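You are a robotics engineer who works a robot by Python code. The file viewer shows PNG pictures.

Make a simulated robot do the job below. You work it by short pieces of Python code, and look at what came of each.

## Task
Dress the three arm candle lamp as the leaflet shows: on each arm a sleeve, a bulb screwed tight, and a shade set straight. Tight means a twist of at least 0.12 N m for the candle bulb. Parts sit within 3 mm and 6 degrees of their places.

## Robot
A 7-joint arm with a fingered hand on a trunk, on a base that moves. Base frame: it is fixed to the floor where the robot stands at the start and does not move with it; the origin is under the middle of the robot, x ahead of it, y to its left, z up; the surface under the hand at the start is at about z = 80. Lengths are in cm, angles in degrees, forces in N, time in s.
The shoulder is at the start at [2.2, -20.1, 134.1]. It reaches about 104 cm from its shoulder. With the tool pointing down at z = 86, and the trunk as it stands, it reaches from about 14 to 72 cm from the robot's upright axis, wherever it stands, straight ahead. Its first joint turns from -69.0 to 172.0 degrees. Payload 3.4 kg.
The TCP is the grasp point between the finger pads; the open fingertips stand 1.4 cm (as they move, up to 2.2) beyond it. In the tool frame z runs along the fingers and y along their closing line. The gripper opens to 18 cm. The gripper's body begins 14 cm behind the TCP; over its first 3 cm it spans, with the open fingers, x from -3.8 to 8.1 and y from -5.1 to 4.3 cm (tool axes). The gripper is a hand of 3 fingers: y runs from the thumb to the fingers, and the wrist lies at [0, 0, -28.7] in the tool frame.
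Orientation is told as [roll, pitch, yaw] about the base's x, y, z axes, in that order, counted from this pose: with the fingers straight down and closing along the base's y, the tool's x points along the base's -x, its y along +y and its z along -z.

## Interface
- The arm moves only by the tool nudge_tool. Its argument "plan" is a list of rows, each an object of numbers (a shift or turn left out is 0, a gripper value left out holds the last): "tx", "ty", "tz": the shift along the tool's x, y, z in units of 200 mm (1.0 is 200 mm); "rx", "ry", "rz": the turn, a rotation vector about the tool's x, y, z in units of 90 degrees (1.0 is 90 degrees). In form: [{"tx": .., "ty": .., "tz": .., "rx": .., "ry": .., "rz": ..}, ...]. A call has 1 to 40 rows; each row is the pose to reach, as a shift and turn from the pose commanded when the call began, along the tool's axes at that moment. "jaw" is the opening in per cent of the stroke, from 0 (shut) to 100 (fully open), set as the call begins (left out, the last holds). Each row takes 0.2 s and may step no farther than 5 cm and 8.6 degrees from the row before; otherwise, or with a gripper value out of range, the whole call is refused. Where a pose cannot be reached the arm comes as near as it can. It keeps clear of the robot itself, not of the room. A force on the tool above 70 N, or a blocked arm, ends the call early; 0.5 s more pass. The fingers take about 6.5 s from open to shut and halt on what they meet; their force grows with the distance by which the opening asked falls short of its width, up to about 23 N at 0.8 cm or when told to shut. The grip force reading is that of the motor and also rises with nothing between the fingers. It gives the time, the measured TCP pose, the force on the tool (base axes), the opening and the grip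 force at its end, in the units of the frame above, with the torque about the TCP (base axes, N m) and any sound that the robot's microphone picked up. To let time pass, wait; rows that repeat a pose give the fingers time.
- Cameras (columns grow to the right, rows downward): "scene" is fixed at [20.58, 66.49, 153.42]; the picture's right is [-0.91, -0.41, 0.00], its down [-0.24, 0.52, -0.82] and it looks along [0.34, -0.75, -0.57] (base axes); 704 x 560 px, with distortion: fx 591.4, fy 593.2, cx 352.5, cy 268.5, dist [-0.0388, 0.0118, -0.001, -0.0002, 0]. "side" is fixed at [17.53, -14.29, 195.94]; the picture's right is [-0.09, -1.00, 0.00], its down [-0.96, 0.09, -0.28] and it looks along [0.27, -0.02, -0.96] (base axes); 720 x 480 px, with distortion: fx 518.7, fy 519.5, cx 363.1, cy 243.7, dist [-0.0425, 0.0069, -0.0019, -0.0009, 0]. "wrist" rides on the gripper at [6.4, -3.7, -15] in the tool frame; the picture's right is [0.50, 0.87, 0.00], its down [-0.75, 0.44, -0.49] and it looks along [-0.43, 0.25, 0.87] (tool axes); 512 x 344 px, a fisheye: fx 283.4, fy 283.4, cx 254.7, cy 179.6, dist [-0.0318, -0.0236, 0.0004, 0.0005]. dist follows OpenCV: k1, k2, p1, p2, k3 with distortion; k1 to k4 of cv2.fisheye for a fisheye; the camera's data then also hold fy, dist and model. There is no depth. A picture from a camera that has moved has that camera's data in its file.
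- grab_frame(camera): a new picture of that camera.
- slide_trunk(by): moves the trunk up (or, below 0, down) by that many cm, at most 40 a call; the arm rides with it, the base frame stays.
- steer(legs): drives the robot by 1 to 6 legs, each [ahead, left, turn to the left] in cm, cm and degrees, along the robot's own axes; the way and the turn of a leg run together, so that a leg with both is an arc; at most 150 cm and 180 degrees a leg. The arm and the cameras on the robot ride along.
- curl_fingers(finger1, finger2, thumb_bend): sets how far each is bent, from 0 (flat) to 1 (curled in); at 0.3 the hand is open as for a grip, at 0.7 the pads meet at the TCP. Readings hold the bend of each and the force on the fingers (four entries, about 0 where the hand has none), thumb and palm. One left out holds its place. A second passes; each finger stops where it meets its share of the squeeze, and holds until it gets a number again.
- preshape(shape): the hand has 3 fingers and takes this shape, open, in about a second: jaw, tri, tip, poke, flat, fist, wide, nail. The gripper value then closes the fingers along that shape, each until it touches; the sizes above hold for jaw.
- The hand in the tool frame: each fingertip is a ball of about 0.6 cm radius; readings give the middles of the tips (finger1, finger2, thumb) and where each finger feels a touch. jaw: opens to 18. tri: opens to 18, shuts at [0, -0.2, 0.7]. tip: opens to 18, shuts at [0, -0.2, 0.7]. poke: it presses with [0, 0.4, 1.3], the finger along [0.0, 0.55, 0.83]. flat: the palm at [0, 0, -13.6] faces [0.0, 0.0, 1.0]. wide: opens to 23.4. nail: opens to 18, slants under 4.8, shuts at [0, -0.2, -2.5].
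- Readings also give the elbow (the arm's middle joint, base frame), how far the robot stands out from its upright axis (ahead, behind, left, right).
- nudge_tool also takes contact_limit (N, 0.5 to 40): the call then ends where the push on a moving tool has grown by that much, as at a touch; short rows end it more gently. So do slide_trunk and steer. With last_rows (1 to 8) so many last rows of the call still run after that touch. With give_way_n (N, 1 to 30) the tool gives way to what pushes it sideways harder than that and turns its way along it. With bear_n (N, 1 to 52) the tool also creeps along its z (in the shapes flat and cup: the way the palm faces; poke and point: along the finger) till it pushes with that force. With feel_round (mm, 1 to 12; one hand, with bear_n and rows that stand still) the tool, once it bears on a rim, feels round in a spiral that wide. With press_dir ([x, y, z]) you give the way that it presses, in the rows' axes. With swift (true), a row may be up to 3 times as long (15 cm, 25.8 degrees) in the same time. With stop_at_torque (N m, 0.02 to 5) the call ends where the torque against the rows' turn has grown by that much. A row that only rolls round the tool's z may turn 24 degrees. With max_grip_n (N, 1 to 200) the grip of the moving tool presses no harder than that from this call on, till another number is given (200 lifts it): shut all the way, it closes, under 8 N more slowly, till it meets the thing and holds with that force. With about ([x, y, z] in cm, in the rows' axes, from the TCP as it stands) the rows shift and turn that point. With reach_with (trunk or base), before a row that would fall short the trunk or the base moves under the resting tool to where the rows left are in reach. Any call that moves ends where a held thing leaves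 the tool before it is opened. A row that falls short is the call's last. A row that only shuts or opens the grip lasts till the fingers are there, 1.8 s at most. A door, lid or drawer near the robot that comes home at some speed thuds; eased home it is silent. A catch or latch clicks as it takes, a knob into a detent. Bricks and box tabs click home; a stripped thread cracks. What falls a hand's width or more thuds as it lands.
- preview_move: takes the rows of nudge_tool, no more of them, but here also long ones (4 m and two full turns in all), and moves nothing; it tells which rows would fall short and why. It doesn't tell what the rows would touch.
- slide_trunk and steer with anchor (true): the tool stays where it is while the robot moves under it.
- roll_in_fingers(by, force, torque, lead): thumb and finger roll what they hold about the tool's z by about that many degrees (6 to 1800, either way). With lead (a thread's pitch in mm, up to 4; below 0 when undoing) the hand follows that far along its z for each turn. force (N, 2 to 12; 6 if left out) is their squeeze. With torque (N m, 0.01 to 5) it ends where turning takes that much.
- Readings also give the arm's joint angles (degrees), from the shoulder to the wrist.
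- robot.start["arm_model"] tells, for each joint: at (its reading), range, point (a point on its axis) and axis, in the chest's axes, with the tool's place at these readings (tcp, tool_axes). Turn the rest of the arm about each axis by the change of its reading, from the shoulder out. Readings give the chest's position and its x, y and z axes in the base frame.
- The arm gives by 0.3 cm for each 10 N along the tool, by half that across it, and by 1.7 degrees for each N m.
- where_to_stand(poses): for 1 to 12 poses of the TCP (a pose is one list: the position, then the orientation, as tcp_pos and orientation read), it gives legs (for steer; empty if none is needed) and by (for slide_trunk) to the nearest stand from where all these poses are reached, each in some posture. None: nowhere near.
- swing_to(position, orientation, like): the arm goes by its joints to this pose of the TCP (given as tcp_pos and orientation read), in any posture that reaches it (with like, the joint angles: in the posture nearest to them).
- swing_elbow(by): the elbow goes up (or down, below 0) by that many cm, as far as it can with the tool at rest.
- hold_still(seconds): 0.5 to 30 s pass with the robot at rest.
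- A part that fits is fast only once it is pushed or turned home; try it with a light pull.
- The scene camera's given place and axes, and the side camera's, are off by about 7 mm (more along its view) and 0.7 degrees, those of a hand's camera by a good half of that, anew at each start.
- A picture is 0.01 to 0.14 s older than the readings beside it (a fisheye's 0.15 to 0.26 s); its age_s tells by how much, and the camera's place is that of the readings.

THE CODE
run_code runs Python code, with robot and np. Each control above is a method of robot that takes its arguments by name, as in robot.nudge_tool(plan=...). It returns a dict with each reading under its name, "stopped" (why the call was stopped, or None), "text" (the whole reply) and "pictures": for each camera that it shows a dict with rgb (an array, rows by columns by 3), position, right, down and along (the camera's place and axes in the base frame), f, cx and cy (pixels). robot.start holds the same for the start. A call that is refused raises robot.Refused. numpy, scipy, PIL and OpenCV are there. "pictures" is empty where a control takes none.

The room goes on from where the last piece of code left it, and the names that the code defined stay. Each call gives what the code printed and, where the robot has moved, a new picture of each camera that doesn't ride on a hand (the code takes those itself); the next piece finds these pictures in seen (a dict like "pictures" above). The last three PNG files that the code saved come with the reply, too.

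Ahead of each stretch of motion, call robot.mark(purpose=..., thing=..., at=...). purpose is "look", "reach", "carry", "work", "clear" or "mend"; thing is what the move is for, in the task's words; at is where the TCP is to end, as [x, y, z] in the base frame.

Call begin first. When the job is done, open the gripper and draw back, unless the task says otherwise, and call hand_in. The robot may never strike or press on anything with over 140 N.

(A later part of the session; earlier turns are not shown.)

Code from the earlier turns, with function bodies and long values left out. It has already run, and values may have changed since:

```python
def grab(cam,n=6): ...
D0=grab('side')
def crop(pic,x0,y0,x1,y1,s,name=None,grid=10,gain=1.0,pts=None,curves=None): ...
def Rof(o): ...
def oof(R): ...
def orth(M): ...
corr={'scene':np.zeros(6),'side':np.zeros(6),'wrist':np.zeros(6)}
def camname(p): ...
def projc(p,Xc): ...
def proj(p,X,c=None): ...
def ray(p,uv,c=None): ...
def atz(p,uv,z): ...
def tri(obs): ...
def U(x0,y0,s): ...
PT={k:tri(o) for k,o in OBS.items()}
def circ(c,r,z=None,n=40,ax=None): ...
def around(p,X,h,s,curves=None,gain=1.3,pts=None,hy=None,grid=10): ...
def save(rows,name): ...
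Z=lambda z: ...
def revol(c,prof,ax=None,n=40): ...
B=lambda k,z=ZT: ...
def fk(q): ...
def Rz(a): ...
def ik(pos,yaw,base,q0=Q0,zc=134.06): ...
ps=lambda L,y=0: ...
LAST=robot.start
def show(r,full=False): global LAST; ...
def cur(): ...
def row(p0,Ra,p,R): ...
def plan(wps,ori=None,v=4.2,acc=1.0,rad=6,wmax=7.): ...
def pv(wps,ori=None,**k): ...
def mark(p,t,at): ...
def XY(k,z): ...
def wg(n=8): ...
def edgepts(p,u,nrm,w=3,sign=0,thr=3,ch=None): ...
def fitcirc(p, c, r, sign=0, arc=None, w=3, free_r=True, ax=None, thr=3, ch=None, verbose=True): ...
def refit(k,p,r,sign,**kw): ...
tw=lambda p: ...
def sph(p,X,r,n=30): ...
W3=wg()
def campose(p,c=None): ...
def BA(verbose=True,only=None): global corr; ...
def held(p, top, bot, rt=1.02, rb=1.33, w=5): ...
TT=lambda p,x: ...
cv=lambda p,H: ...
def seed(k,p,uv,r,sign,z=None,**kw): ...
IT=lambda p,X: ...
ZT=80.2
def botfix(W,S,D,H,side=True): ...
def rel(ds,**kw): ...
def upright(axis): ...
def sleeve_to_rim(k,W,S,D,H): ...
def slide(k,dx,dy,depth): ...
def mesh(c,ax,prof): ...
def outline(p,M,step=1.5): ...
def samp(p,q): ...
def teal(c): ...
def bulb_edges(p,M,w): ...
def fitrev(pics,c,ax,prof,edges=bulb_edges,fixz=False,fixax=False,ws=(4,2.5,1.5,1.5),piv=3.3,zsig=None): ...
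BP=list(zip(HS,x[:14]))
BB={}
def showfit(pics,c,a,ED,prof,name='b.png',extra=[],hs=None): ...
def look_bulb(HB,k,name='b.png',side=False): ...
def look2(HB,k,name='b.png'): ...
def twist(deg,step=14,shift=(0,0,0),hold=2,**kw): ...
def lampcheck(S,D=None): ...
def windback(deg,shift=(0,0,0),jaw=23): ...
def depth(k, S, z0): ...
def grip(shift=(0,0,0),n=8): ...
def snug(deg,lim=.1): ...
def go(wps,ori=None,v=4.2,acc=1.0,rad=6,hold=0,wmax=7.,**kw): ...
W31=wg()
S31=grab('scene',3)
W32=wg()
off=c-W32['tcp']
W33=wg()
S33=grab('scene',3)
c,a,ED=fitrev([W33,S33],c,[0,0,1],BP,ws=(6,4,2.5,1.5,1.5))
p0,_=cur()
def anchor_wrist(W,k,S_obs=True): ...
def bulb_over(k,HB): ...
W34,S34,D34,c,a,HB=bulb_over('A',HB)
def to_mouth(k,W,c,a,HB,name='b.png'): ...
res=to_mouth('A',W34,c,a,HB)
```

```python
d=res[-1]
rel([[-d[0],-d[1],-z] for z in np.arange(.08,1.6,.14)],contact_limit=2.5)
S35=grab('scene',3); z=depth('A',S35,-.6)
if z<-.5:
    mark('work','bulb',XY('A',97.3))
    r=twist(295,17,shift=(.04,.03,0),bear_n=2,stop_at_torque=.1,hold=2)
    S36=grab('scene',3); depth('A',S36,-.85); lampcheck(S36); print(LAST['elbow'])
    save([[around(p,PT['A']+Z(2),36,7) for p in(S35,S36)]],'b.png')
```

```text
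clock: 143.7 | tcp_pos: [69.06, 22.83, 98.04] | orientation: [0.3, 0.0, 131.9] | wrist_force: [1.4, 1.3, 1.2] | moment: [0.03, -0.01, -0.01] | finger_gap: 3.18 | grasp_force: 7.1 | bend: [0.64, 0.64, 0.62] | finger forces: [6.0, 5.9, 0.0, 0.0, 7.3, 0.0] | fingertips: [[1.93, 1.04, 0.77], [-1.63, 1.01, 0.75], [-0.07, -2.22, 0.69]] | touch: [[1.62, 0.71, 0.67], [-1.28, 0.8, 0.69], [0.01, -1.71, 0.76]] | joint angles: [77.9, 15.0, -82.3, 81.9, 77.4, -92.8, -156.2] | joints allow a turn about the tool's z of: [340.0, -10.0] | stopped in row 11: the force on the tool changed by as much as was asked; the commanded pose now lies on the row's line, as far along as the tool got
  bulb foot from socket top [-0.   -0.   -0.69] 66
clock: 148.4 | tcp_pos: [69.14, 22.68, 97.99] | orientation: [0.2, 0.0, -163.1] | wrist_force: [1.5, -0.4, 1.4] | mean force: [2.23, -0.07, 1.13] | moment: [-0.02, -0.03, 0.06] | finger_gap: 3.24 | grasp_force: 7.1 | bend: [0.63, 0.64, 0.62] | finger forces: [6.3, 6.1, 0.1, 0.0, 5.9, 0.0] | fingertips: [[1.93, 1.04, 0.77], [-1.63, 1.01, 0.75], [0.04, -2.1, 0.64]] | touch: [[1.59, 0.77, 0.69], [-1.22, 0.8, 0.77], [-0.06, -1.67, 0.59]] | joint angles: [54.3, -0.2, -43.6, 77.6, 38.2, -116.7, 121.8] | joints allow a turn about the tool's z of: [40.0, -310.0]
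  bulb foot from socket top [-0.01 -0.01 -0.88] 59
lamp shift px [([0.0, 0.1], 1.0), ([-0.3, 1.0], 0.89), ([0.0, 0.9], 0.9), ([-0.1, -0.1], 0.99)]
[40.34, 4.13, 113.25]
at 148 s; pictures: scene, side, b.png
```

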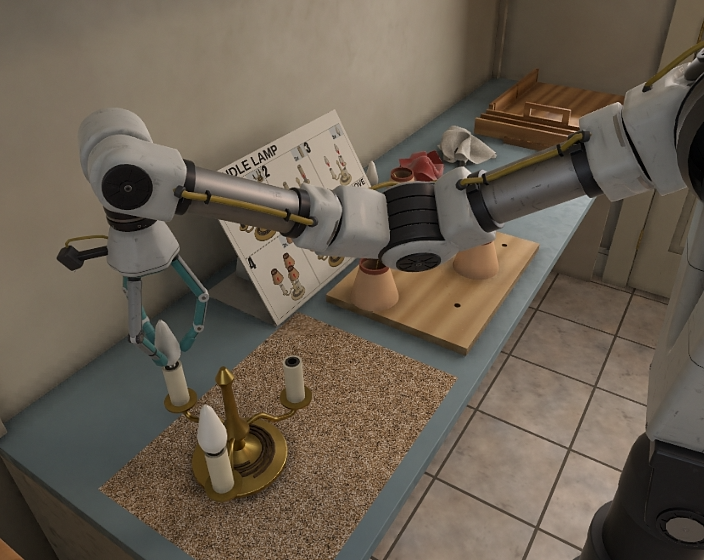

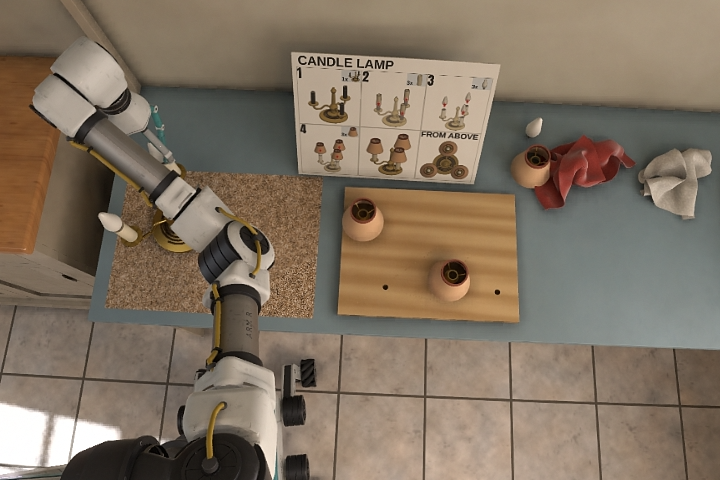

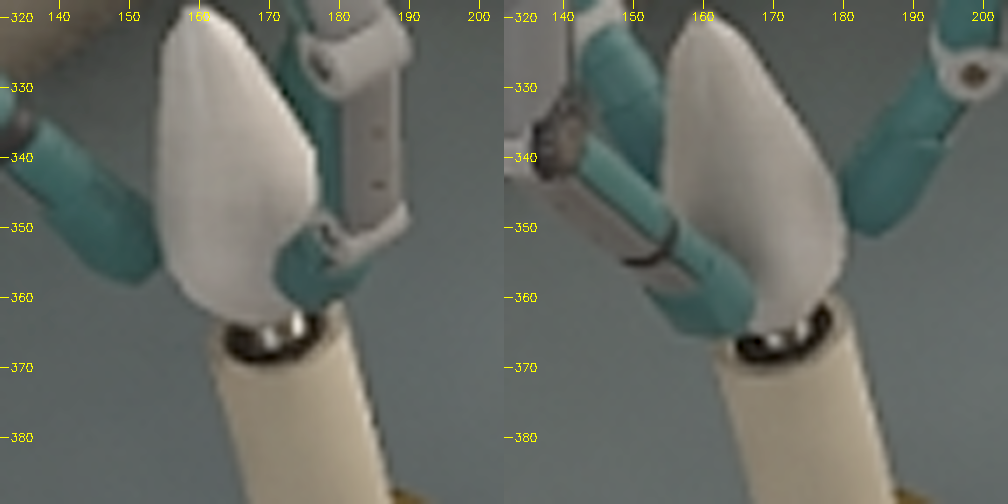

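```python
def stroke(k,back,deg,zfoot,step=17,lim=.1):
    p0,_=cur(); F=np.array(LAST['mean force']); sh=np.clip(F[:2]*.025,-.08,.08)
    windback(back,(sh[0],sh[1],float(np.clip(PT[k][2]+zfoot+4.1-p0[2],-.3,.3))))
    assert LAST['stopped'] is None
    grip()
    r=twist(deg,step,bear_n=2,stop_at_torque=lim)
    S=grab('scene',3); z=depth(k,S,zfoot-.18); lampcheck(S); return r,z,S
z=-.88
for i,(back,deg,step,lim) in enumerate([(285,275,17,.1),(275,275,17,.1),(275,270,9,.12)]):
    r,z,S37=stroke('A',back,deg,z,step,lim)
    if r['stopped'] or np.linalg.norm(LAST['wrist_force'][:2])>6: break
```

```text
clock: 152.8 | tcp_pos: [69.1, 22.73, 97.75] | orientation: [0.1, 0.0, 121.7] | wrist_force: [-0.9, -0.1, -0.8] | moment: [-0.02, 0.03, 0.02] | finger_gap: 4.09 | grasp_force: 0.1 | bend: [0.61, 0.61, 0.61] | finger forces: [0.0, 0.0, 0.0, 0.0, 0.0, 0.0] | fingertips: [[2.37, 1.38, 0.78], [-2.37, 1.32, 0.7], [0.01, -2.69, 0.81]] | joint angles: [79.7, 15.4, -85.5, 82.0, 79.5, -90.3, -145.6] | joints allow a turn about the tool's z of: [330.0, -20.0]
clock: 154.1 | tcp_pos: [69.22, 22.64, 97.82] | orientation: [0.0, 0.0, 121.7] | wrist_force: [1.2, 1.3, 0.0] | mean force: [1.05, 0.45, 0.24] | moment: [-0.01, -0.01, -0.02] | finger_gap: 3.05 | grasp_force: 5.3 | bend: [0.64, 0.64, 0.63] | finger forces: [5.0, 4.6, 0.1, 0.0, 6.7, 0.0] | fingertips: [[1.76, 0.94, 0.7], [-1.84, 1.01, 0.66], [0.11, -2.29, 0.75]] | touch: [[1.38, 0.81, 0.69], [-1.44, 0.87, 0.69], [-0.07, -1.76, 0.65]] | joint angles: [79.7, 15.4, -85.4, 82.0, 79.5, -90.3, -145.6] | joints allow a turn about the tool's z of: [330.0, -20.0]
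clock: 158.6 | tcp_pos: [69.17, 22.69, 97.52] | orientation: [0.3, 0.0, -153.4] | wrist_force: [2.4, 1.1, 0.8] | mean force: [2.56, 1.3, 1.96] | moment: [0.02, -0.03, 0.0] | finger_gap: 3.1 | grasp_force: 8.2 | bend: [0.64, 0.64, 0.63] | finger forces: [7.8, 7.3, 0.0, 0.1, 8.5, 0.0] | fingertips: [[1.76, 0.94, 0.7], [-1.63, 1.09, 0.65], [0.06, -2.04, 0.74]] | touch: [[1.51, 0.79, 0.64], [-1.42, 0.84, 0.58], [0.01, -1.76, 0.72]] | joint angles: [58.5, 5.1, -52.5, 79.0, 48.7, -111.8, 117.9] | joints allow a turn about the tool's z of: [60.0, -300.0]
  bulb foot from socket top [-0.   -0.   -1.07] 71
lamp shift px [([0.0, 0.0], 1.0), ([-0.3, 1.0], 0.89), ([0.1, 0.9], 0.9), ([-0.1, -0.0], 0.99)]
clock: 163.0 | tcp_pos: [69.17, 22.78, 97.63] | orientation: [0.1, 0.2, 122.0] | wrist_force: [0.5, 0.8, -0.4] | moment: [-0.04, 0.0, -0.01] | finger_gap: 4.16 | grasp_force: 0.1 | bend: [0.61, 0.61, 0.61] | finger forces: [0.1, 0.0, 0.1, 0.0, 0.1, 0.0] | fingertips: [[2.31, 1.29, 0.78], [-2.29, 1.45, 0.74], [0.0, -2.64, 0.71]] | joint angles: [80.0, 15.2, -86.2, 81.8, 79.8, -89.9, -145.9] | joints allow a turn about the tool's z of: [330.0, -20.0]
clock: 164.4 | tcp_pos: [69.2, 22.77, 97.63] | orientation: [0.1, 0.2, 121.9] | wrist_force: [0.3, 0.4, -0.1] | mean force: [0.27, -0.34, -0.19] | moment: [-0.02, 0.01, -0.03] | finger_gap: 3.03 | grasp_force: 5.3 | bend: [0.64, 0.64, 0.63] | finger forces: [5.2, 4.3, 0.0, 0.0, 5.4, 0.1] | fingertips: [[1.86, 1.04, 0.74], [-1.85, 0.95, 0.72], [0.04, -2.21, 0.72]] | touch: [[1.41, 0.8, 0.74], [-1.4, 0.78, 0.7], [-0.01, -1.83, 0.71]] | joint angles: [80.0, 15.2, -86.1, 81.8, 79.8, -89.9, -145.8] | joints allow a turn about the tool's z of: [330.0, -20.0]
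clock: 168.9 | tcp_pos: [69.28, 22.75, 97.24] | orientation: [0.2, -0.2, -153.4] | wrist_force: [1.1, 0.9, 1.9] | mean force: [1.08, 1.22, 2.06] | moment: [-0.01, -0.02, 0.01] | finger_gap: 3.15 | grasp_force: 8.2 | bend: [0.64, 0.64, 0.63] | finger forces: [8.1, 7.7, 0.0, 0.1, 7.7, 0.1] | fingertips: [[1.77, 1.06, 0.69], [-1.78, 1.08, 0.73], [0.1, -2.03, 0.61]] | touch: [[1.41, 0.94, 0.73], [-1.41, 0.87, 0.73], [0.02, -1.67, 0.55]] | joint angles: [59.2, 5.5, -53.8, 78.6, 50.0, -111.0, 118.3] | joints allow a turn about the tool's z of: [60.0, -300.0]
  bulb foot from socket top [-0.   -0.   -1.27] 65
lamp shift px [([0.1, 0.0], 1.0), ([-0.3, 1.0], 0.89), ([0.1, 0.9], 0.9), ([-0.1, -0.0], 0.99)]
clock: 173.3 | tcp_pos: [69.12, 22.75, 97.49] | orientation: [0.1, 0.1, 122.1] | wrist_force: [-0.5, 0.8, 0.0] | moment: [0.0, -0.03, -0.02] | finger_gap: 4.23 | grasp_force: 0.1 | bend: [0.61, 0.61, 0.6] | finger forces: [0.0, 0.1, 0.1, 0.0, 0.0, 0.0] | fingertips: [[2.25, 1.39, 0.72], [-2.24, 1.29, 0.73], [0.05, -2.67, 0.69]] | joint angles: [80.2, 15.3, -86.4, 81.8, 80.0, -89.6, -145.9] | joints allow a turn about the tool's z of: [330.0, -20.0]
clock: 174.5 | tcp_pos: [69.13, 22.75, 97.45] | orientation: [0.1, 0.1, 122.0] | wrist_force: [0.6, 1.1, 0.6] | mean force: [0.23, -0.14, 0.29] | moment: [0.03, 0.02, 0.01] | finger_gap: 3.19 | grasp_force: 7.7 | bend: [0.64, 0.64, 0.63] | finger forces: [6.7, 6.3, 0.1, 0.1, 7.0, 0.0] | fingertips: [[1.72, 1.02, 0.7], [-1.76, 1.05, 0.74], [0.02, -2.27, 0.76]] | touch: [[1.42, 0.71, 0.66], [-1.35, 0.79, 0.74], [0.0, -1.78, 0.76]] | joint angles: [80.1, 15.3, -86.4, 81.8, 79.9, -89.6, -145.8] | joints allow a turn about the tool's z of: [330.0, -20.0]
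clock: 180.9 | tcp_pos: [69.33, 22.88, 97.3] | orientation: [-0.2, -0.1, -118.7] | wrist_force: [2.1, 1.7, 1.5] | moment: [0.01, -0.04, 0.18] | finger_gap: 3.22 | grasp_force: 8.1 | bend: [0.64, 0.64, 0.63] | finger forces: [7.2, 8.5, 0.1, 0.0, 6.8, 0.0] | fingertips: [[1.8, 0.92, 0.66], [-1.76, 1.18, 0.58], [0.0, -2.12, 0.71]] | touch: [[1.37, 0.73, 0.73], [-1.37, 0.93, 0.61], [-0.04, -1.69, 0.78]] | joint angles: [62.5, 8.5, -59.6, 79.3, 56.7, -107.3, 86.6] | joints allow a turn about the tool's z of: [90.0, -260.0] | stopped in row 29: the torque grew by the amount asked; the commanded pose is now the measured one
  bulb foot from socket top [ 0.    0.   -1.42] 61
lamp shift px [([0.1, 0.0], 1.0), ([-0.3, 1.0], 0.89), ([0.1, 0.9], 0.9), ([-0.1, -0.0], 0.99)]
at 181 s; pictures: scene, side
```

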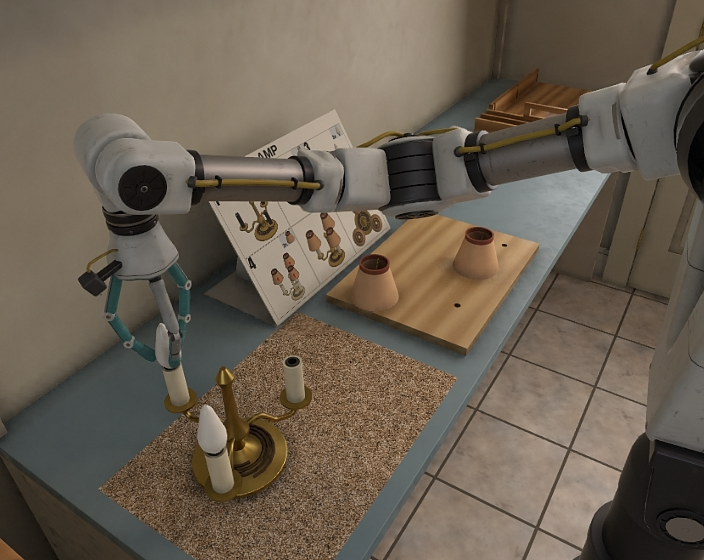

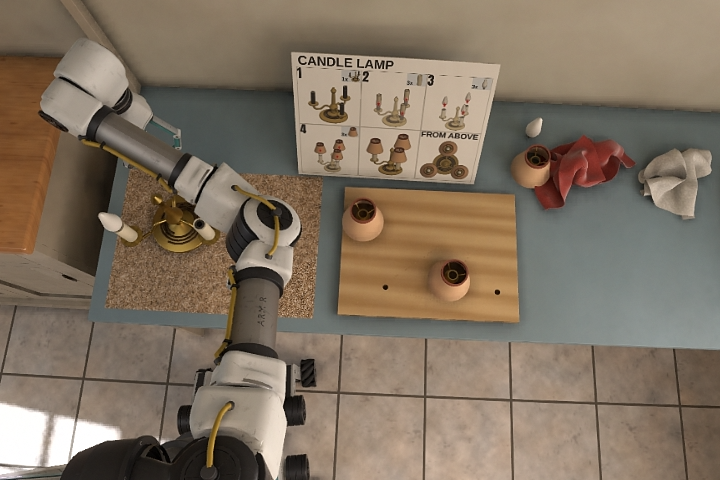

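```python
show(robot.hold_still(seconds=.5))
for base in [(12,-1,30),(13,-1,25)]:
    print(base)
    for k,z,y in [('b3',84.3,-22),('b3',104,-22),('sh3',88,0),('B',98,0),('B',107,0),('A',108,0),('C',112,0),('sh1',89,0)]:
        q,e,el=ik(XY(k,z),y,base,q0=np.array([70,50,-80,100,75,-90,-20.])); d=XY(k,z)-el; print(' ',k,z,np.round(q),round(e,2),np.round(el),'forearm az %.0f'%np.degrees(np.arctan2(d[1],d[0])))
crop(S31,370,230,490,400,6,'a.png',gain=1.3)
crop(D0,490,70,640,200,7,'b.png',gain=1.8)
crop(W3,0,60,130,300,4,'c.png',gain=1.5);
```

```text
clock: 181.5 | tcp_pos: [69.35, 22.89, 97.31] | orientation: [-0.2, 0.0, -118.3] | wrist_force: [3.1, 1.6, 0.6] | mean force: [2.59, 1.56, 0.8] | moment: [0.02, -0.07, 0.13] | finger_gap: 3.22 | grasp_force: 8.3 | bend: [0.64, 0.64, 0.63] | finger forces: [6.9, 8.5, 0.1, 0.0, 7.1, 0.1] | fingertips: [[1.8, 0.92, 0.66], [-1.64, 1.09, 0.59], [0.0, -2.12, 0.71]] | touch: [[1.37, 0.66, 0.71], [-1.43, 0.96, 0.62], [0.02, -1.7, 0.72]] | joint angles: [62.6, 8.4, -59.6, 79.3, 56.7, -107.3, 86.4]
(12, -1, 30)
  b3 84.3 [ 55.  90. -95.  62. 112. -55. -73.] 0.0 [ 46. -50. 132.] forearm az -23
  b3 104 [ 76. 103. -84.  75.  95. -84. -66.] 0.0 [ 39. -53. 136.] forearm az -13
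  sh3 88 [  69.  108. -106.   91.   98.  -55.  -81.] 0.0 [ 35. -54. 137.] forearm az -9
  B 98 [ 72.  38. -83. 127.  76. -95.  27.] 0.0 [ 61. -21. 125.] forearm az 102
  B 107 [  80.   38.  -77.  128.   88. -100.   29.] 0.0 [ 62. -20. 130.] forearm az 103
  A 108 [  83.   28.  -76.   94.   84. -100.    5.] 0.0 [ 62. -13. 131.] forearm az 79
  C 112 [  86.   13.  -76.   98.   88. -103.   24.] 0.0 [ 60.  -3. 133.] forearm az 98
  sh1 89 [ 56.  92. -94. 143.  59. -67.  -3.] 0.0 [ 45. -50. 133.] forearm az 71
(13, -1, 25)
  b3 84.3 [ 54.  86. -89.  64. 105. -58. -69.] 0.0 [ 44. -51. 131.] forearm az -19
  b3 104 [ 75.  97. -80.  76.  94. -85. -64.] 0.0 [ 39. -54. 135.] forearm az -12
  sh3 88 [  66.  104. -101.   92.   96.  -56.  -79.] 0.0 [ 35. -55. 136.] forearm az -7
  B 98 [ 72.  32. -84. 125.  76. -95.  26.] 0.0 [ 61. -21. 124.] forearm az 101
  B 107 [  81.   32.  -77.  126.   88. -100.   28.] 0.0 [ 62. -20. 129.] forearm az 103
  A 108 [  83.   21.  -77.   91.   84. -100.    4.] 0.0 [ 62. -13. 131.] forearm az 78
  C 112 [  87.    7.  -76.   95.   88. -103.   23.] 0.0 [ 59.  -4. 133.] forearm az 97
  sh1 89 [ 56.  86. -92. 142.  59. -71.  -3.] 0.0 [ 44. -51. 131.] forearm az 71
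at 181 s; pictures: scene, side, a.png, b.png, c.png
```

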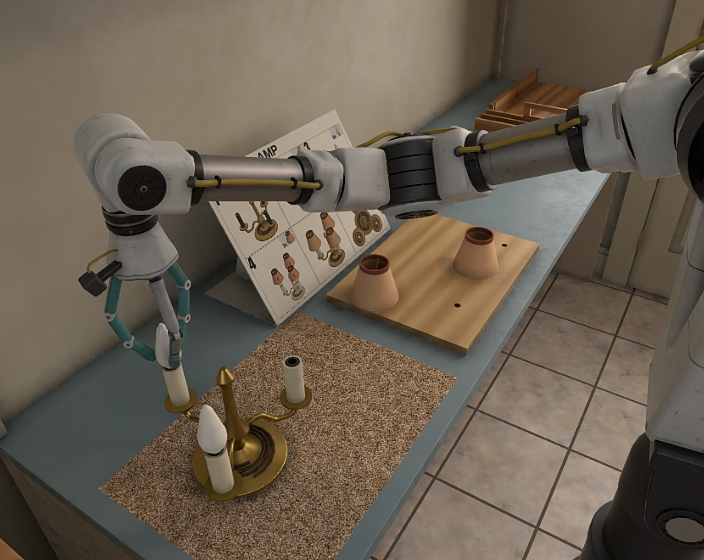

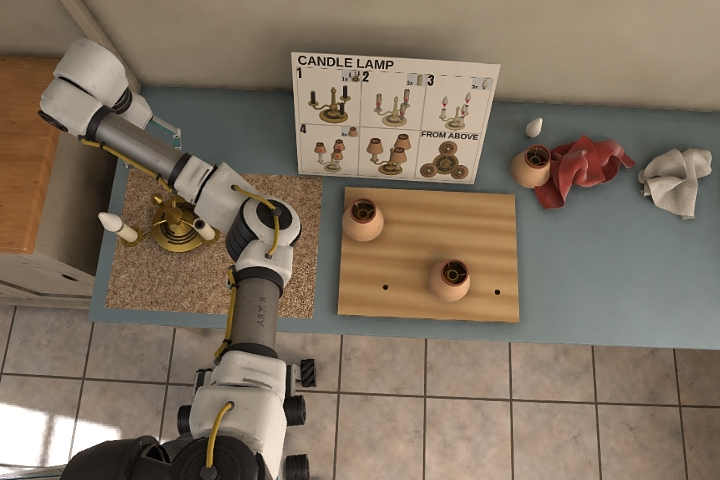

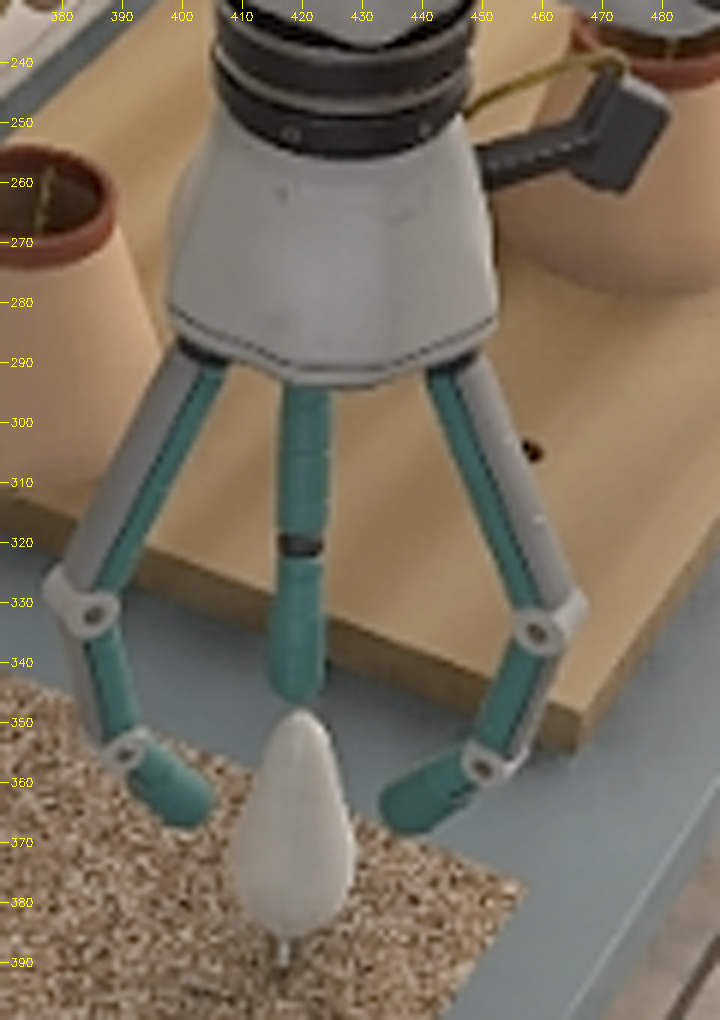

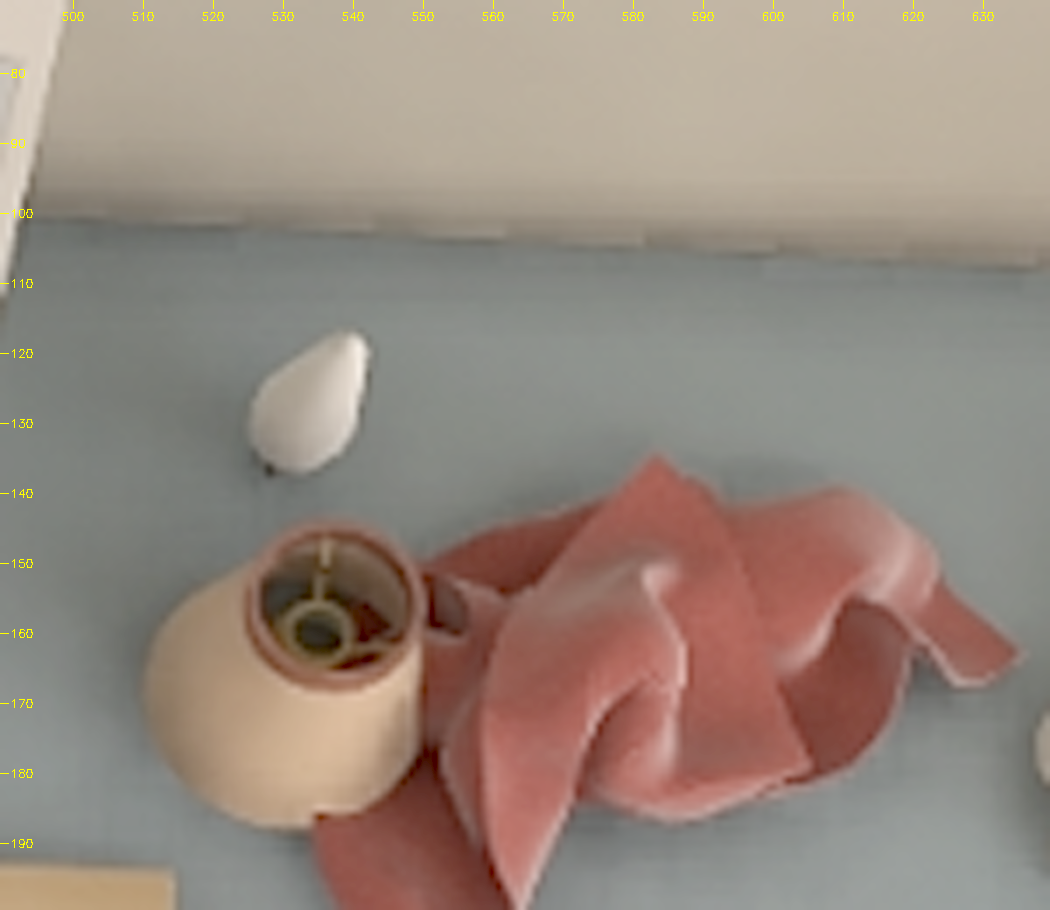

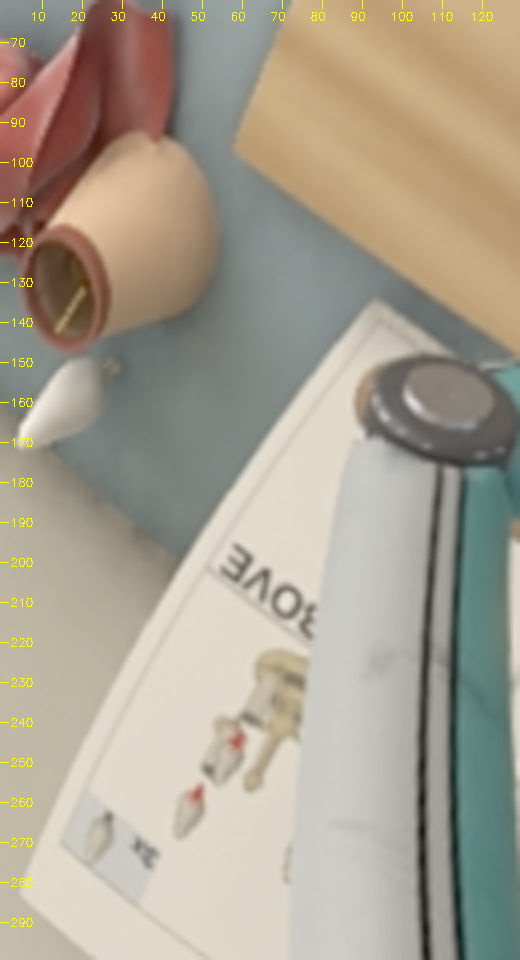

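```python
r=snug(2.5); m1=r['moment'][2]
if m1>=.17:
    mark('clear','bulb',[66,14,108])
    show(robot.nudge_tool(plan=[{}],jaw=26))
    go([XY('A',108.5),[66,13,108.5]],[0,0,-85],v=3.8,acc=1,rad=3)
    mark('reach','bulb',XY('b3',84.35))
    show(robot.steer(legs=[[-.1,-23.8,30]],anchor=True),True)
```

```text
clock: 182.4 | tcp_pos: [69.32, 22.9, 97.31] | orientation: [0.1, -0.2, -120.5] | wrist_force: [2.9, 2.2, 1.0] | mean force: [3.29, 1.57, 0.95] | moment: [0.01, -0.02, 0.21] | finger_gap: 3.17 | grasp_force: 8.0 | bend: [0.64, 0.64, 0.63] | finger forces: [7.1, 8.1, 0.0, 0.1, 6.3, 0.0] | fingertips: [[1.69, 0.94, 0.68], [-1.72, 1.14, 0.65], [0.0, -2.12, 0.71]] | touch: [[1.44, 0.71, 0.73], [-1.56, 0.9, 0.69], [-0.01, -1.73, 0.68]] | joint angles: [64.4, 9.7, -62.8, 79.9, 59.5, -105.5, 90.1] | joints allow a turn about the tool's z of: [90.0, -260.0]
clock: 183.7 | tcp_pos: [69.26, 22.79, 97.31] | orientation: [-0.1, -0.2, -120.8] | wrist_force: [-0.3, -0.3, 0.0] | mean force: [1.33, 0.34, 0.38] | moment: [-0.02, -0.01, -0.01] | finger_gap: 4.71 | grasp_force: 0.1 | bend: [0.6, 0.6, 0.59] | finger forces: [0.1, 0.0, 0.1, 0.0, 0.1, 0.0] | fingertips: [[2.6, 1.44, 0.66], [-2.51, 1.52, 0.71], [0.02, -2.88, 0.66]] | joint angles: [64.4, 9.7, -62.8, 79.8, 59.6, -105.6, 90.2] | joints allow a turn about the tool's z of: [90.0, -260.0]
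clock: 186.0 | tcp_pos: [65.95, 12.84, 108.52] | orientation: [0.2, 0.4, -84.9] | wrist_force: [-0.7, 0.1, 0.9] | moment: [0.01, 0.01, -0.01] | finger_gap: 4.75 | grasp_force: 0.1 | bend: [0.6, 0.6, 0.59] | finger forces: [0.0, 0.0, 0.0, 0.1, 0.0, 0.0] | fingertips: [[2.6, 1.44, 0.66], [-2.59, 1.47, 0.7], [0.02, -2.88, 0.66]] | joint angles: [82.4, 29.8, -74.3, 98.3, 84.5, -102.3, 61.7] | joints allow a turn about the tool's z of: [110.0, -230.0]
clock: 191.2
tcp_pos: [66.01, 13.45, 108.56]
orientation: [0.0, 0.3, -84.4]
wrist_force: [0.3, -0.8, 0.3]
moment: [0.01, -0.02, 0.01]
finger_gap: 4.75
grasp_force: 0.1
shape: tip
bend: [0.6, 0.6, 0.59]
finger forces: [0.0, 0.0, 0.1, 0.0, 0.0, 0.1]
fingertips: [[2.6, 1.44, 0.66], [-2.59, 1.47, 0.7], [0.02, -2.88, 0.66]]
joint angles: [80.1, 42.1, -72.0, 113.8, 87.2, -103.2, 94.8]
elbow: [61.89, -22.37, 129.24]
trunk travel left (down, up): [-44.5, 9.8]
robot x, y, heading: [11.61, -0.73, 30.1]
stands out: [60.5, 28.0, 27.1, 52.0]
chest position: [12.71, -1.16, 133.94]
chest axes: [[0.8633, 0.5047, -0.0083], [-0.5046, 0.8633, 0.0051], [0.0098, -0.0002, 1.0]]
at 191 s; pictures: scene, side
```

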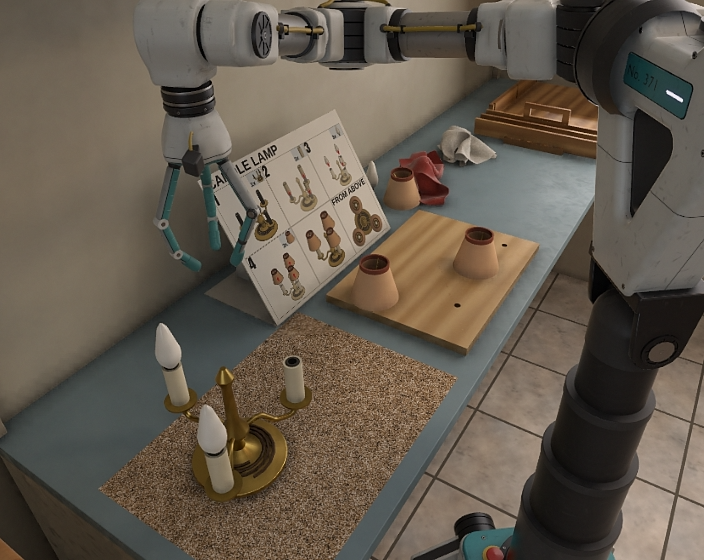

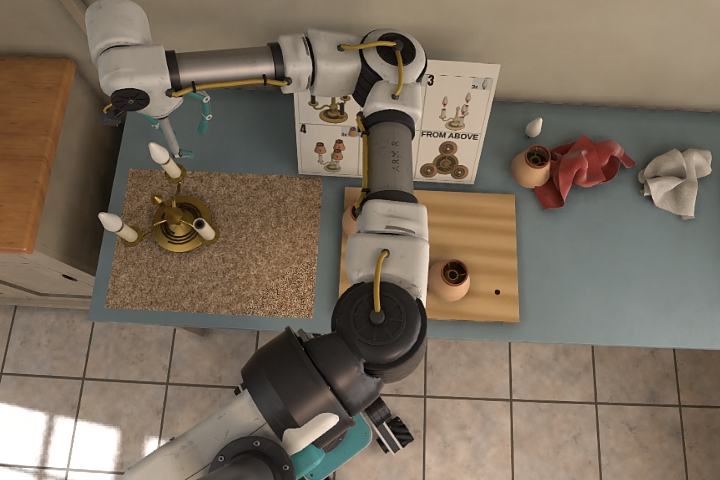

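```python
go([[63.5,-22,106],[61,-60,102],[71.5,-61.5,97]],[0,0,-22],v=4.6,acc=.9,rad=8)
W38=wg(); S38=grab('scene',3); D38=grab('side',3); print(LAST['elbow'])
c,a,ED=fitrev([W38],BB['b3'],[0,0,1],BP,fixax=True,fixz=True,ws=(7,4,2.5,1.5,1.5)); print(c-W38['tcp'])
wall=np.array([atz(D0,u,ZT) for u in[(495,101),(520,102),(560,103.7),(600,105.5),(635,107.5)]]); print(wall)
crop(W38,0,0,512,344,2,'a.png',grid=20,pts=proj(W38,wall),curves=[outline(W38,mesh(c,a,BP),3)[0]]);
```

```text
clock: 196.4 | tcp_pos: [71.5, -61.59, 96.87] | orientation: [0.0, 0.2, -22.0] | wrist_force: [0.3, -0.7, 0.0] | moment: [0.03, -0.02, -0.01] | finger_gap: 4.75 | grasp_force: 0.0 | bend: [0.6, 0.6, 0.59] | finger forces: [0.0, 0.0, 0.0, 0.1, 0.0, 0.1] | fingertips: [[2.6, 1.44, 0.66], [-2.59, 1.47, 0.7], [0.02, -2.88, 0.66]] | joint angles: [70.1, 106.7, -89.6, 82.1, 98.2, -72.2, -63.6] | joints allow a turn about the tool's z of: [230.0, -100.0]
[36.51, -53.74, 136.61]
  base [ 74.77 -61.55  80.2 ] pivot [ 74.77 -61.55  83.5 ] lean [0. 0.] n [76] med 0.13
[  3.27   0.04 -16.67]
[[ 85.07 -54.86  80.2 ]
 [ 84.24 -61.16  80.2 ]
 [ 82.91 -71.28  80.2 ]
 [ 81.55 -81.47  80.2 ]
 [ 80.25 -90.41  80.2 ]]
at 196 s; pictures: scene, side, a.png
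```

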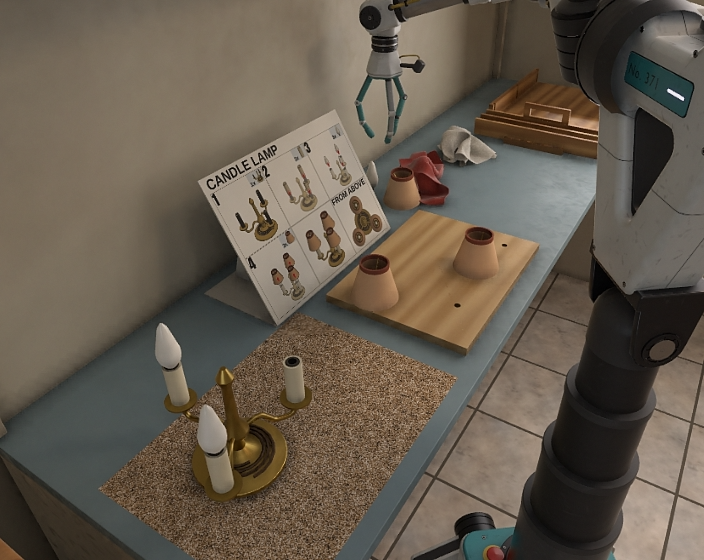

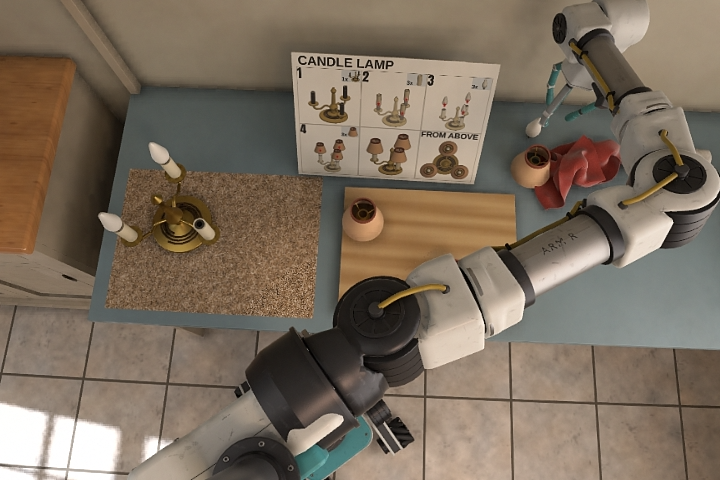

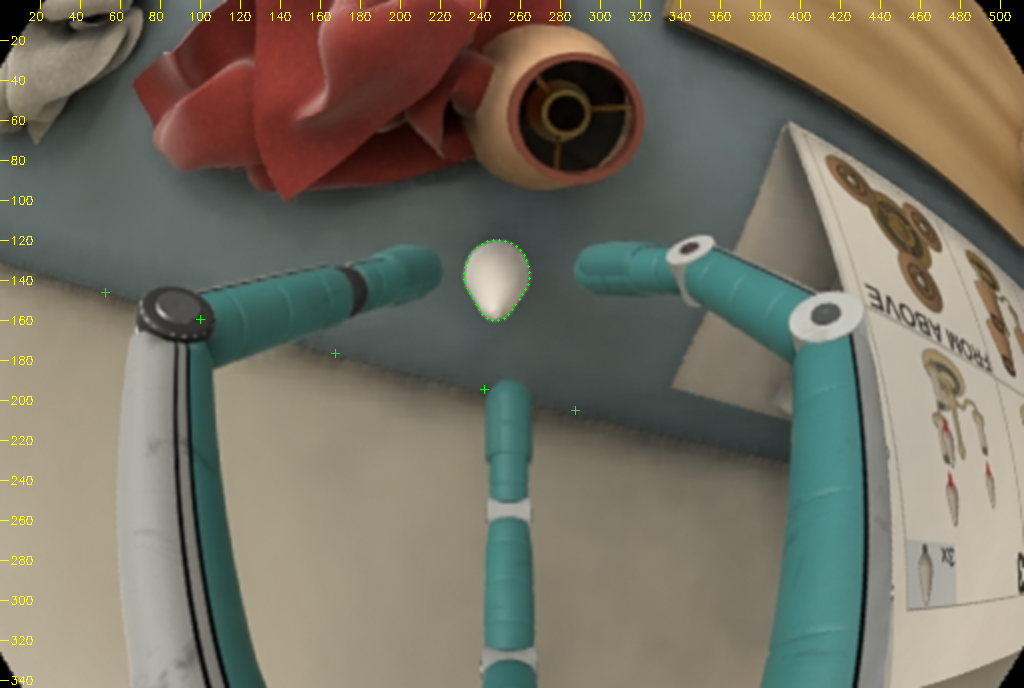

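```python
go([[c[0],c[1],93],[c[0],c[1],88]],[0,0,-22],v=1.8,acc=.6,rad=2.5)
W39=wg(); S39=grab('scene',3); D39=grab('side',3)
c,a,ED=fitrev([W39],c,[0,0,1],BP,fixax=True,fixz=True,ws=(7,4,2.5,1.5,1.5)); off=c-W39['tcp']; print(off)
c2,a,ED=fitrev([W39],c,[0,0,1],BP,fixax=True); print(c2-W39['tcp'])
c2,a,ED=fitrev([W39,W38,D0],c,[0,0,1],BP,fixax=True); print(c2-W39['tcp'])
crop(W39,0,0,512,344,2,'a.png',grid=20,curves=[outline(W39,mesh(c,a,BP),3)[0]]);
save([[around(S39,c+Z(8),50,6),around(D39,c+Z(8),50,6)]],'b.png')
```

```text
clock: 198.7 | tcp_pos: [74.76, -61.72, 88.24] | orientation: [-0.1, -0.4, -21.9] | wrist_force: [-0.9, -0.5, -0.6] | moment: [0.01, 0.0, -0.03] | finger_gap: 4.75 | grasp_force: 0.1 | bend: [0.6, 0.6, 0.59] | finger forces: [0.0, 0.0, 0.0, 0.0, 0.0, 0.1] | fingertips: [[2.6, 1.44, 0.66], [-2.59, 1.47, 0.7], [0.02, -2.88, 0.66]] | joint angles: [65.9, 96.1, -97.6, 69.6, 104.2, -60.8, -67.8] | joints allow a turn about the tool's z of: [240.0, -100.0]
  base [ 74.75 -61.6   80.2 ] pivot [ 74.75 -61.6   83.5 ] lean [-0. -0.] n [112] med 0.12
[-0.01  0.12 -8.04]
  base [ 74.74 -61.6   80.22] pivot [ 74.74 -61.6   83.52] lean [-0. -0.] n [113] med 0.13
[-0.02  0.12 -8.02]
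  base [ 74.77 -61.59  80.16] pivot [ 74.77 -61.59  83.46] lean [ 0. -0.] n [112, 74, 53] med 0.17
[ 0.01  0.13 -8.08]
at 199 s; pictures: scene, side, a.png, b.png
```

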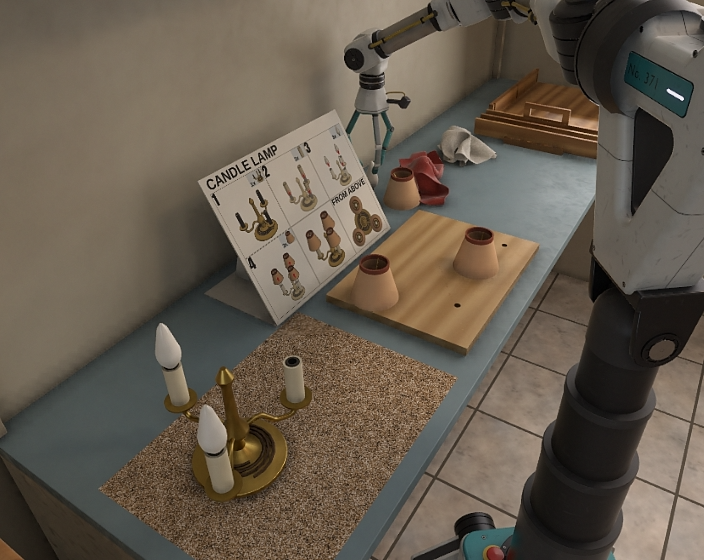

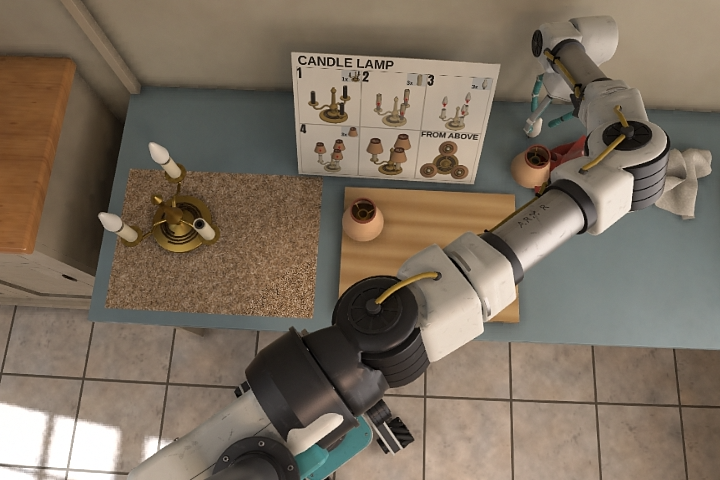

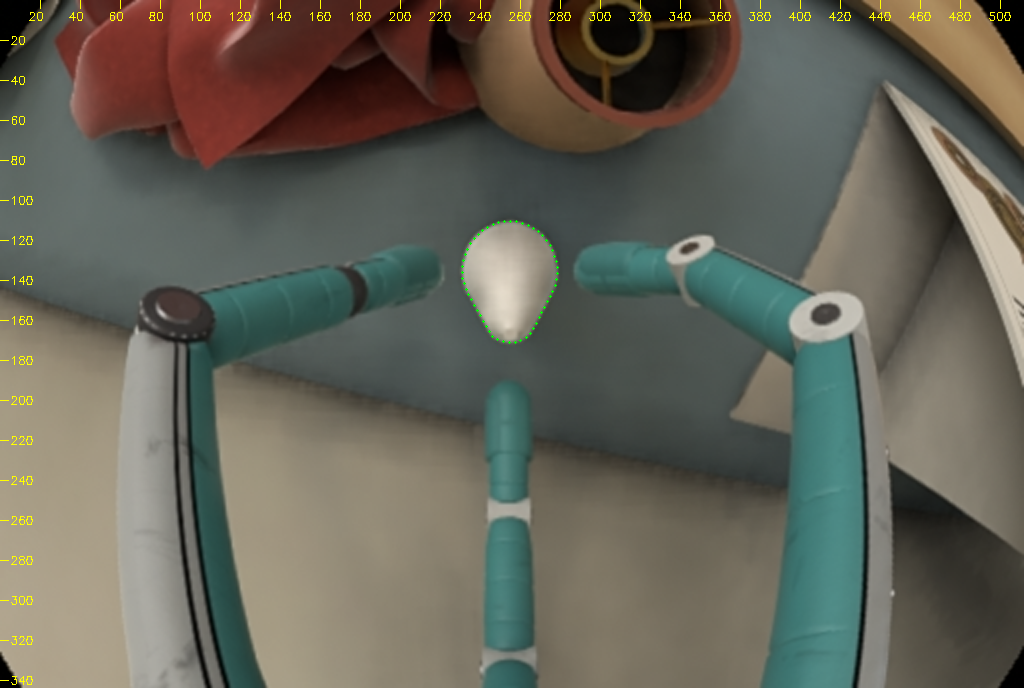

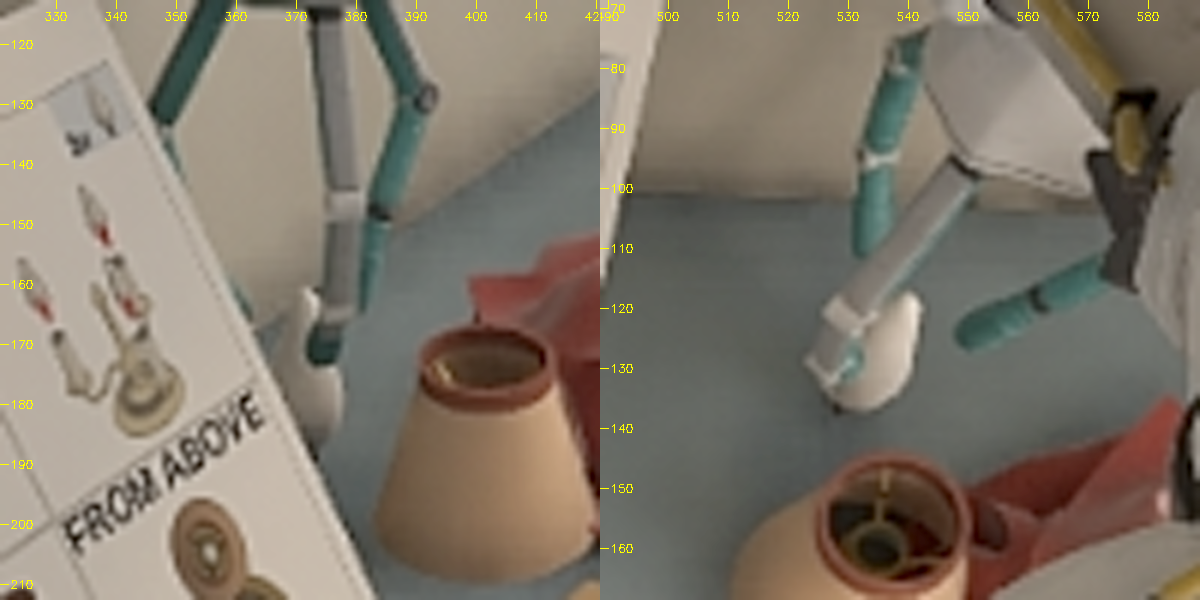

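```python
p0,_=cur()
go([[p0[0]-.03,p0[1]+.08,84.35]],[0,-.1,-22],v=1.4,acc=.5,jaw=24)
W40=wg(); c,a,ED=fitrev([W40],c,[0,0,1],BP,fixax=True,fixz=True); off=c-W40['tcp']; print(off)
assert np.hypot(off[0]-.02,off[1]-.04)<.18
show(robot.nudge_tool(plan=[{},{},{}],jaw=0,max_grip_n=7))
W41=wg(); D41=grab('side',3); c,a,ED=fitrev([W41],c,[0,0,1],BP,ws=(6,4,2.5,1.5,1.5),zsig=.1); HB=(IT(W41,c),W41['R'].T@a); print(HB)
assert 2.7<LAST['finger_gap']<3.6 and a[2]>.997
mark('carry','bulb',XY('B',98))
p0,_=cur()
go([[p0[0],p0[1],99],[60.5,-60.5,103],[63.5,-22,106],XY('B',106.5),XY('B',102.7)],[0,0,157],v=4.4,acc=.8,wmax=8.3,rad=6)
W42,S42,D42,c,a,HB=bulb_over('B',HB)
```

```text
clock: 200.0 | tcp_pos: [74.83, -61.52, 84.32] | orientation: [0.3, 0.2, -22.0] | wrist_force: [0.0, -0.1, -0.3] | moment: [0.02, 0.02, 0.02] | finger_gap: 4.21 | grasp_force: 0.1 | bend: [0.6, 0.6, 0.61] | finger forces: [0.0, 0.0, 0.0, 0.0, 0.0, 0.0] | fingertips: [[2.41, 1.33, 0.84], [-2.35, 1.35, 0.79], [0.04, -2.91, 0.75]] | joint angles: [63.0, 91.7, -100.9, 64.2, 109.7, -56.3, -71.2] | joints allow a turn about the tool's z of: [240.0, -100.0]
  base [ 74.79 -61.61  80.2 ] pivot [ 74.79 -61.61  83.5 ] lean [-0. -0.] n [129] med 0.16
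[-0.04 -0.09 -4.12]
clock: 202.8 | tcp_pos: [74.73, -61.41, 84.29] | orientation: [0.2, 0.1, -22.0] | wrist_force: [-0.2, 0.3, -0.3] | mean force: [0.06, 0.0, 0.14] | moment: [0.03, -0.02, -0.01] | finger_gap: 3.05 | grasp_force: 7.0 | bend: [0.64, 0.64, 0.63] | finger forces: [6.7, 6.0, 0.1, 0.0, 6.6, 0.0] | fingertips: [[1.83, 1.04, 0.68], [-1.92, 1.0, 0.72], [-0.03, -2.11, 0.71]] | touch: [[1.5, 0.78, 0.69], [-1.38, 0.78, 0.73], [-0.05, -1.71, 0.64]] | joint angles: [63.0, 92.1, -100.8, 65.1, 109.2, -56.2, -70.6] | joints allow a turn about the tool's z of: [240.0, -100.0]
  base [ 74.79 -61.25  80.52] pivot [ 74.67 -61.29  83.81] lean [-2.05 -0.71] n [96] med 0.20
(array([-0.  ,  0.16,  3.78]), array([ 0.03, -0.02, -1.  ]))
clock: 209.9 | tcp_pos: [54.21, 15.45, 102.49] | orientation: [0.2, 0.1, 156.8] | wrist_force: [-0.4, -0.9, -0.1] | moment: [0.02, 0.01, -0.01] | finger_gap: 3.0 | grasp_force: 7.0 | bend: [0.64, 0.64, 0.63] | finger forces: [6.8, 5.7, 0.1, 0.0, 6.9, 0.0] | fingertips: [[1.88, 0.88, 0.69], [-1.77, 0.96, 0.7], [-0.03, -2.11, 0.71]] | touch: [[1.53, 0.78, 0.68], [-1.4, 0.83, 0.75], [0.01, -1.64, 0.76]] | joint angles: [77.4, 38.6, -80.2, 128.1, 83.0, -97.8, -128.3] | joints allow a turn about the tool's z of: [300.0, -40.0]
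  fit wrist [54.04 15.38 94.72] r 0.574 n 52 / 52 rms 0.13
  wrist view off by [-0.02  0.08 -0.  ]
  base [54.25 15.65 98.68] pivot [ 54.2   15.58 101.98] lean [-0.9  -1.23] n [85, 68] med 0.18
   from socket [0.19 0.36 3.96] in tool [-0.1  -0.28  3.8 ]
  base [54.25 15.62 98.59] pivot [ 54.21  15.54 101.89] lean [-0.55 -1.33] n [68, 47] med 0.14
   from socket [0.19 0.33 3.87] in tool [-0.09 -0.25  3.9 ]
  base [54.26 15.64 98.68] pivot [ 54.2   15.57 101.98] lean [-1.04 -1.16] n [85, 67, 49] med 0.18
   from socket [0.2  0.35 3.96] in tool [-0.09 -0.28  3.81]
at 210 s; pictures: scene, side, b.png
```

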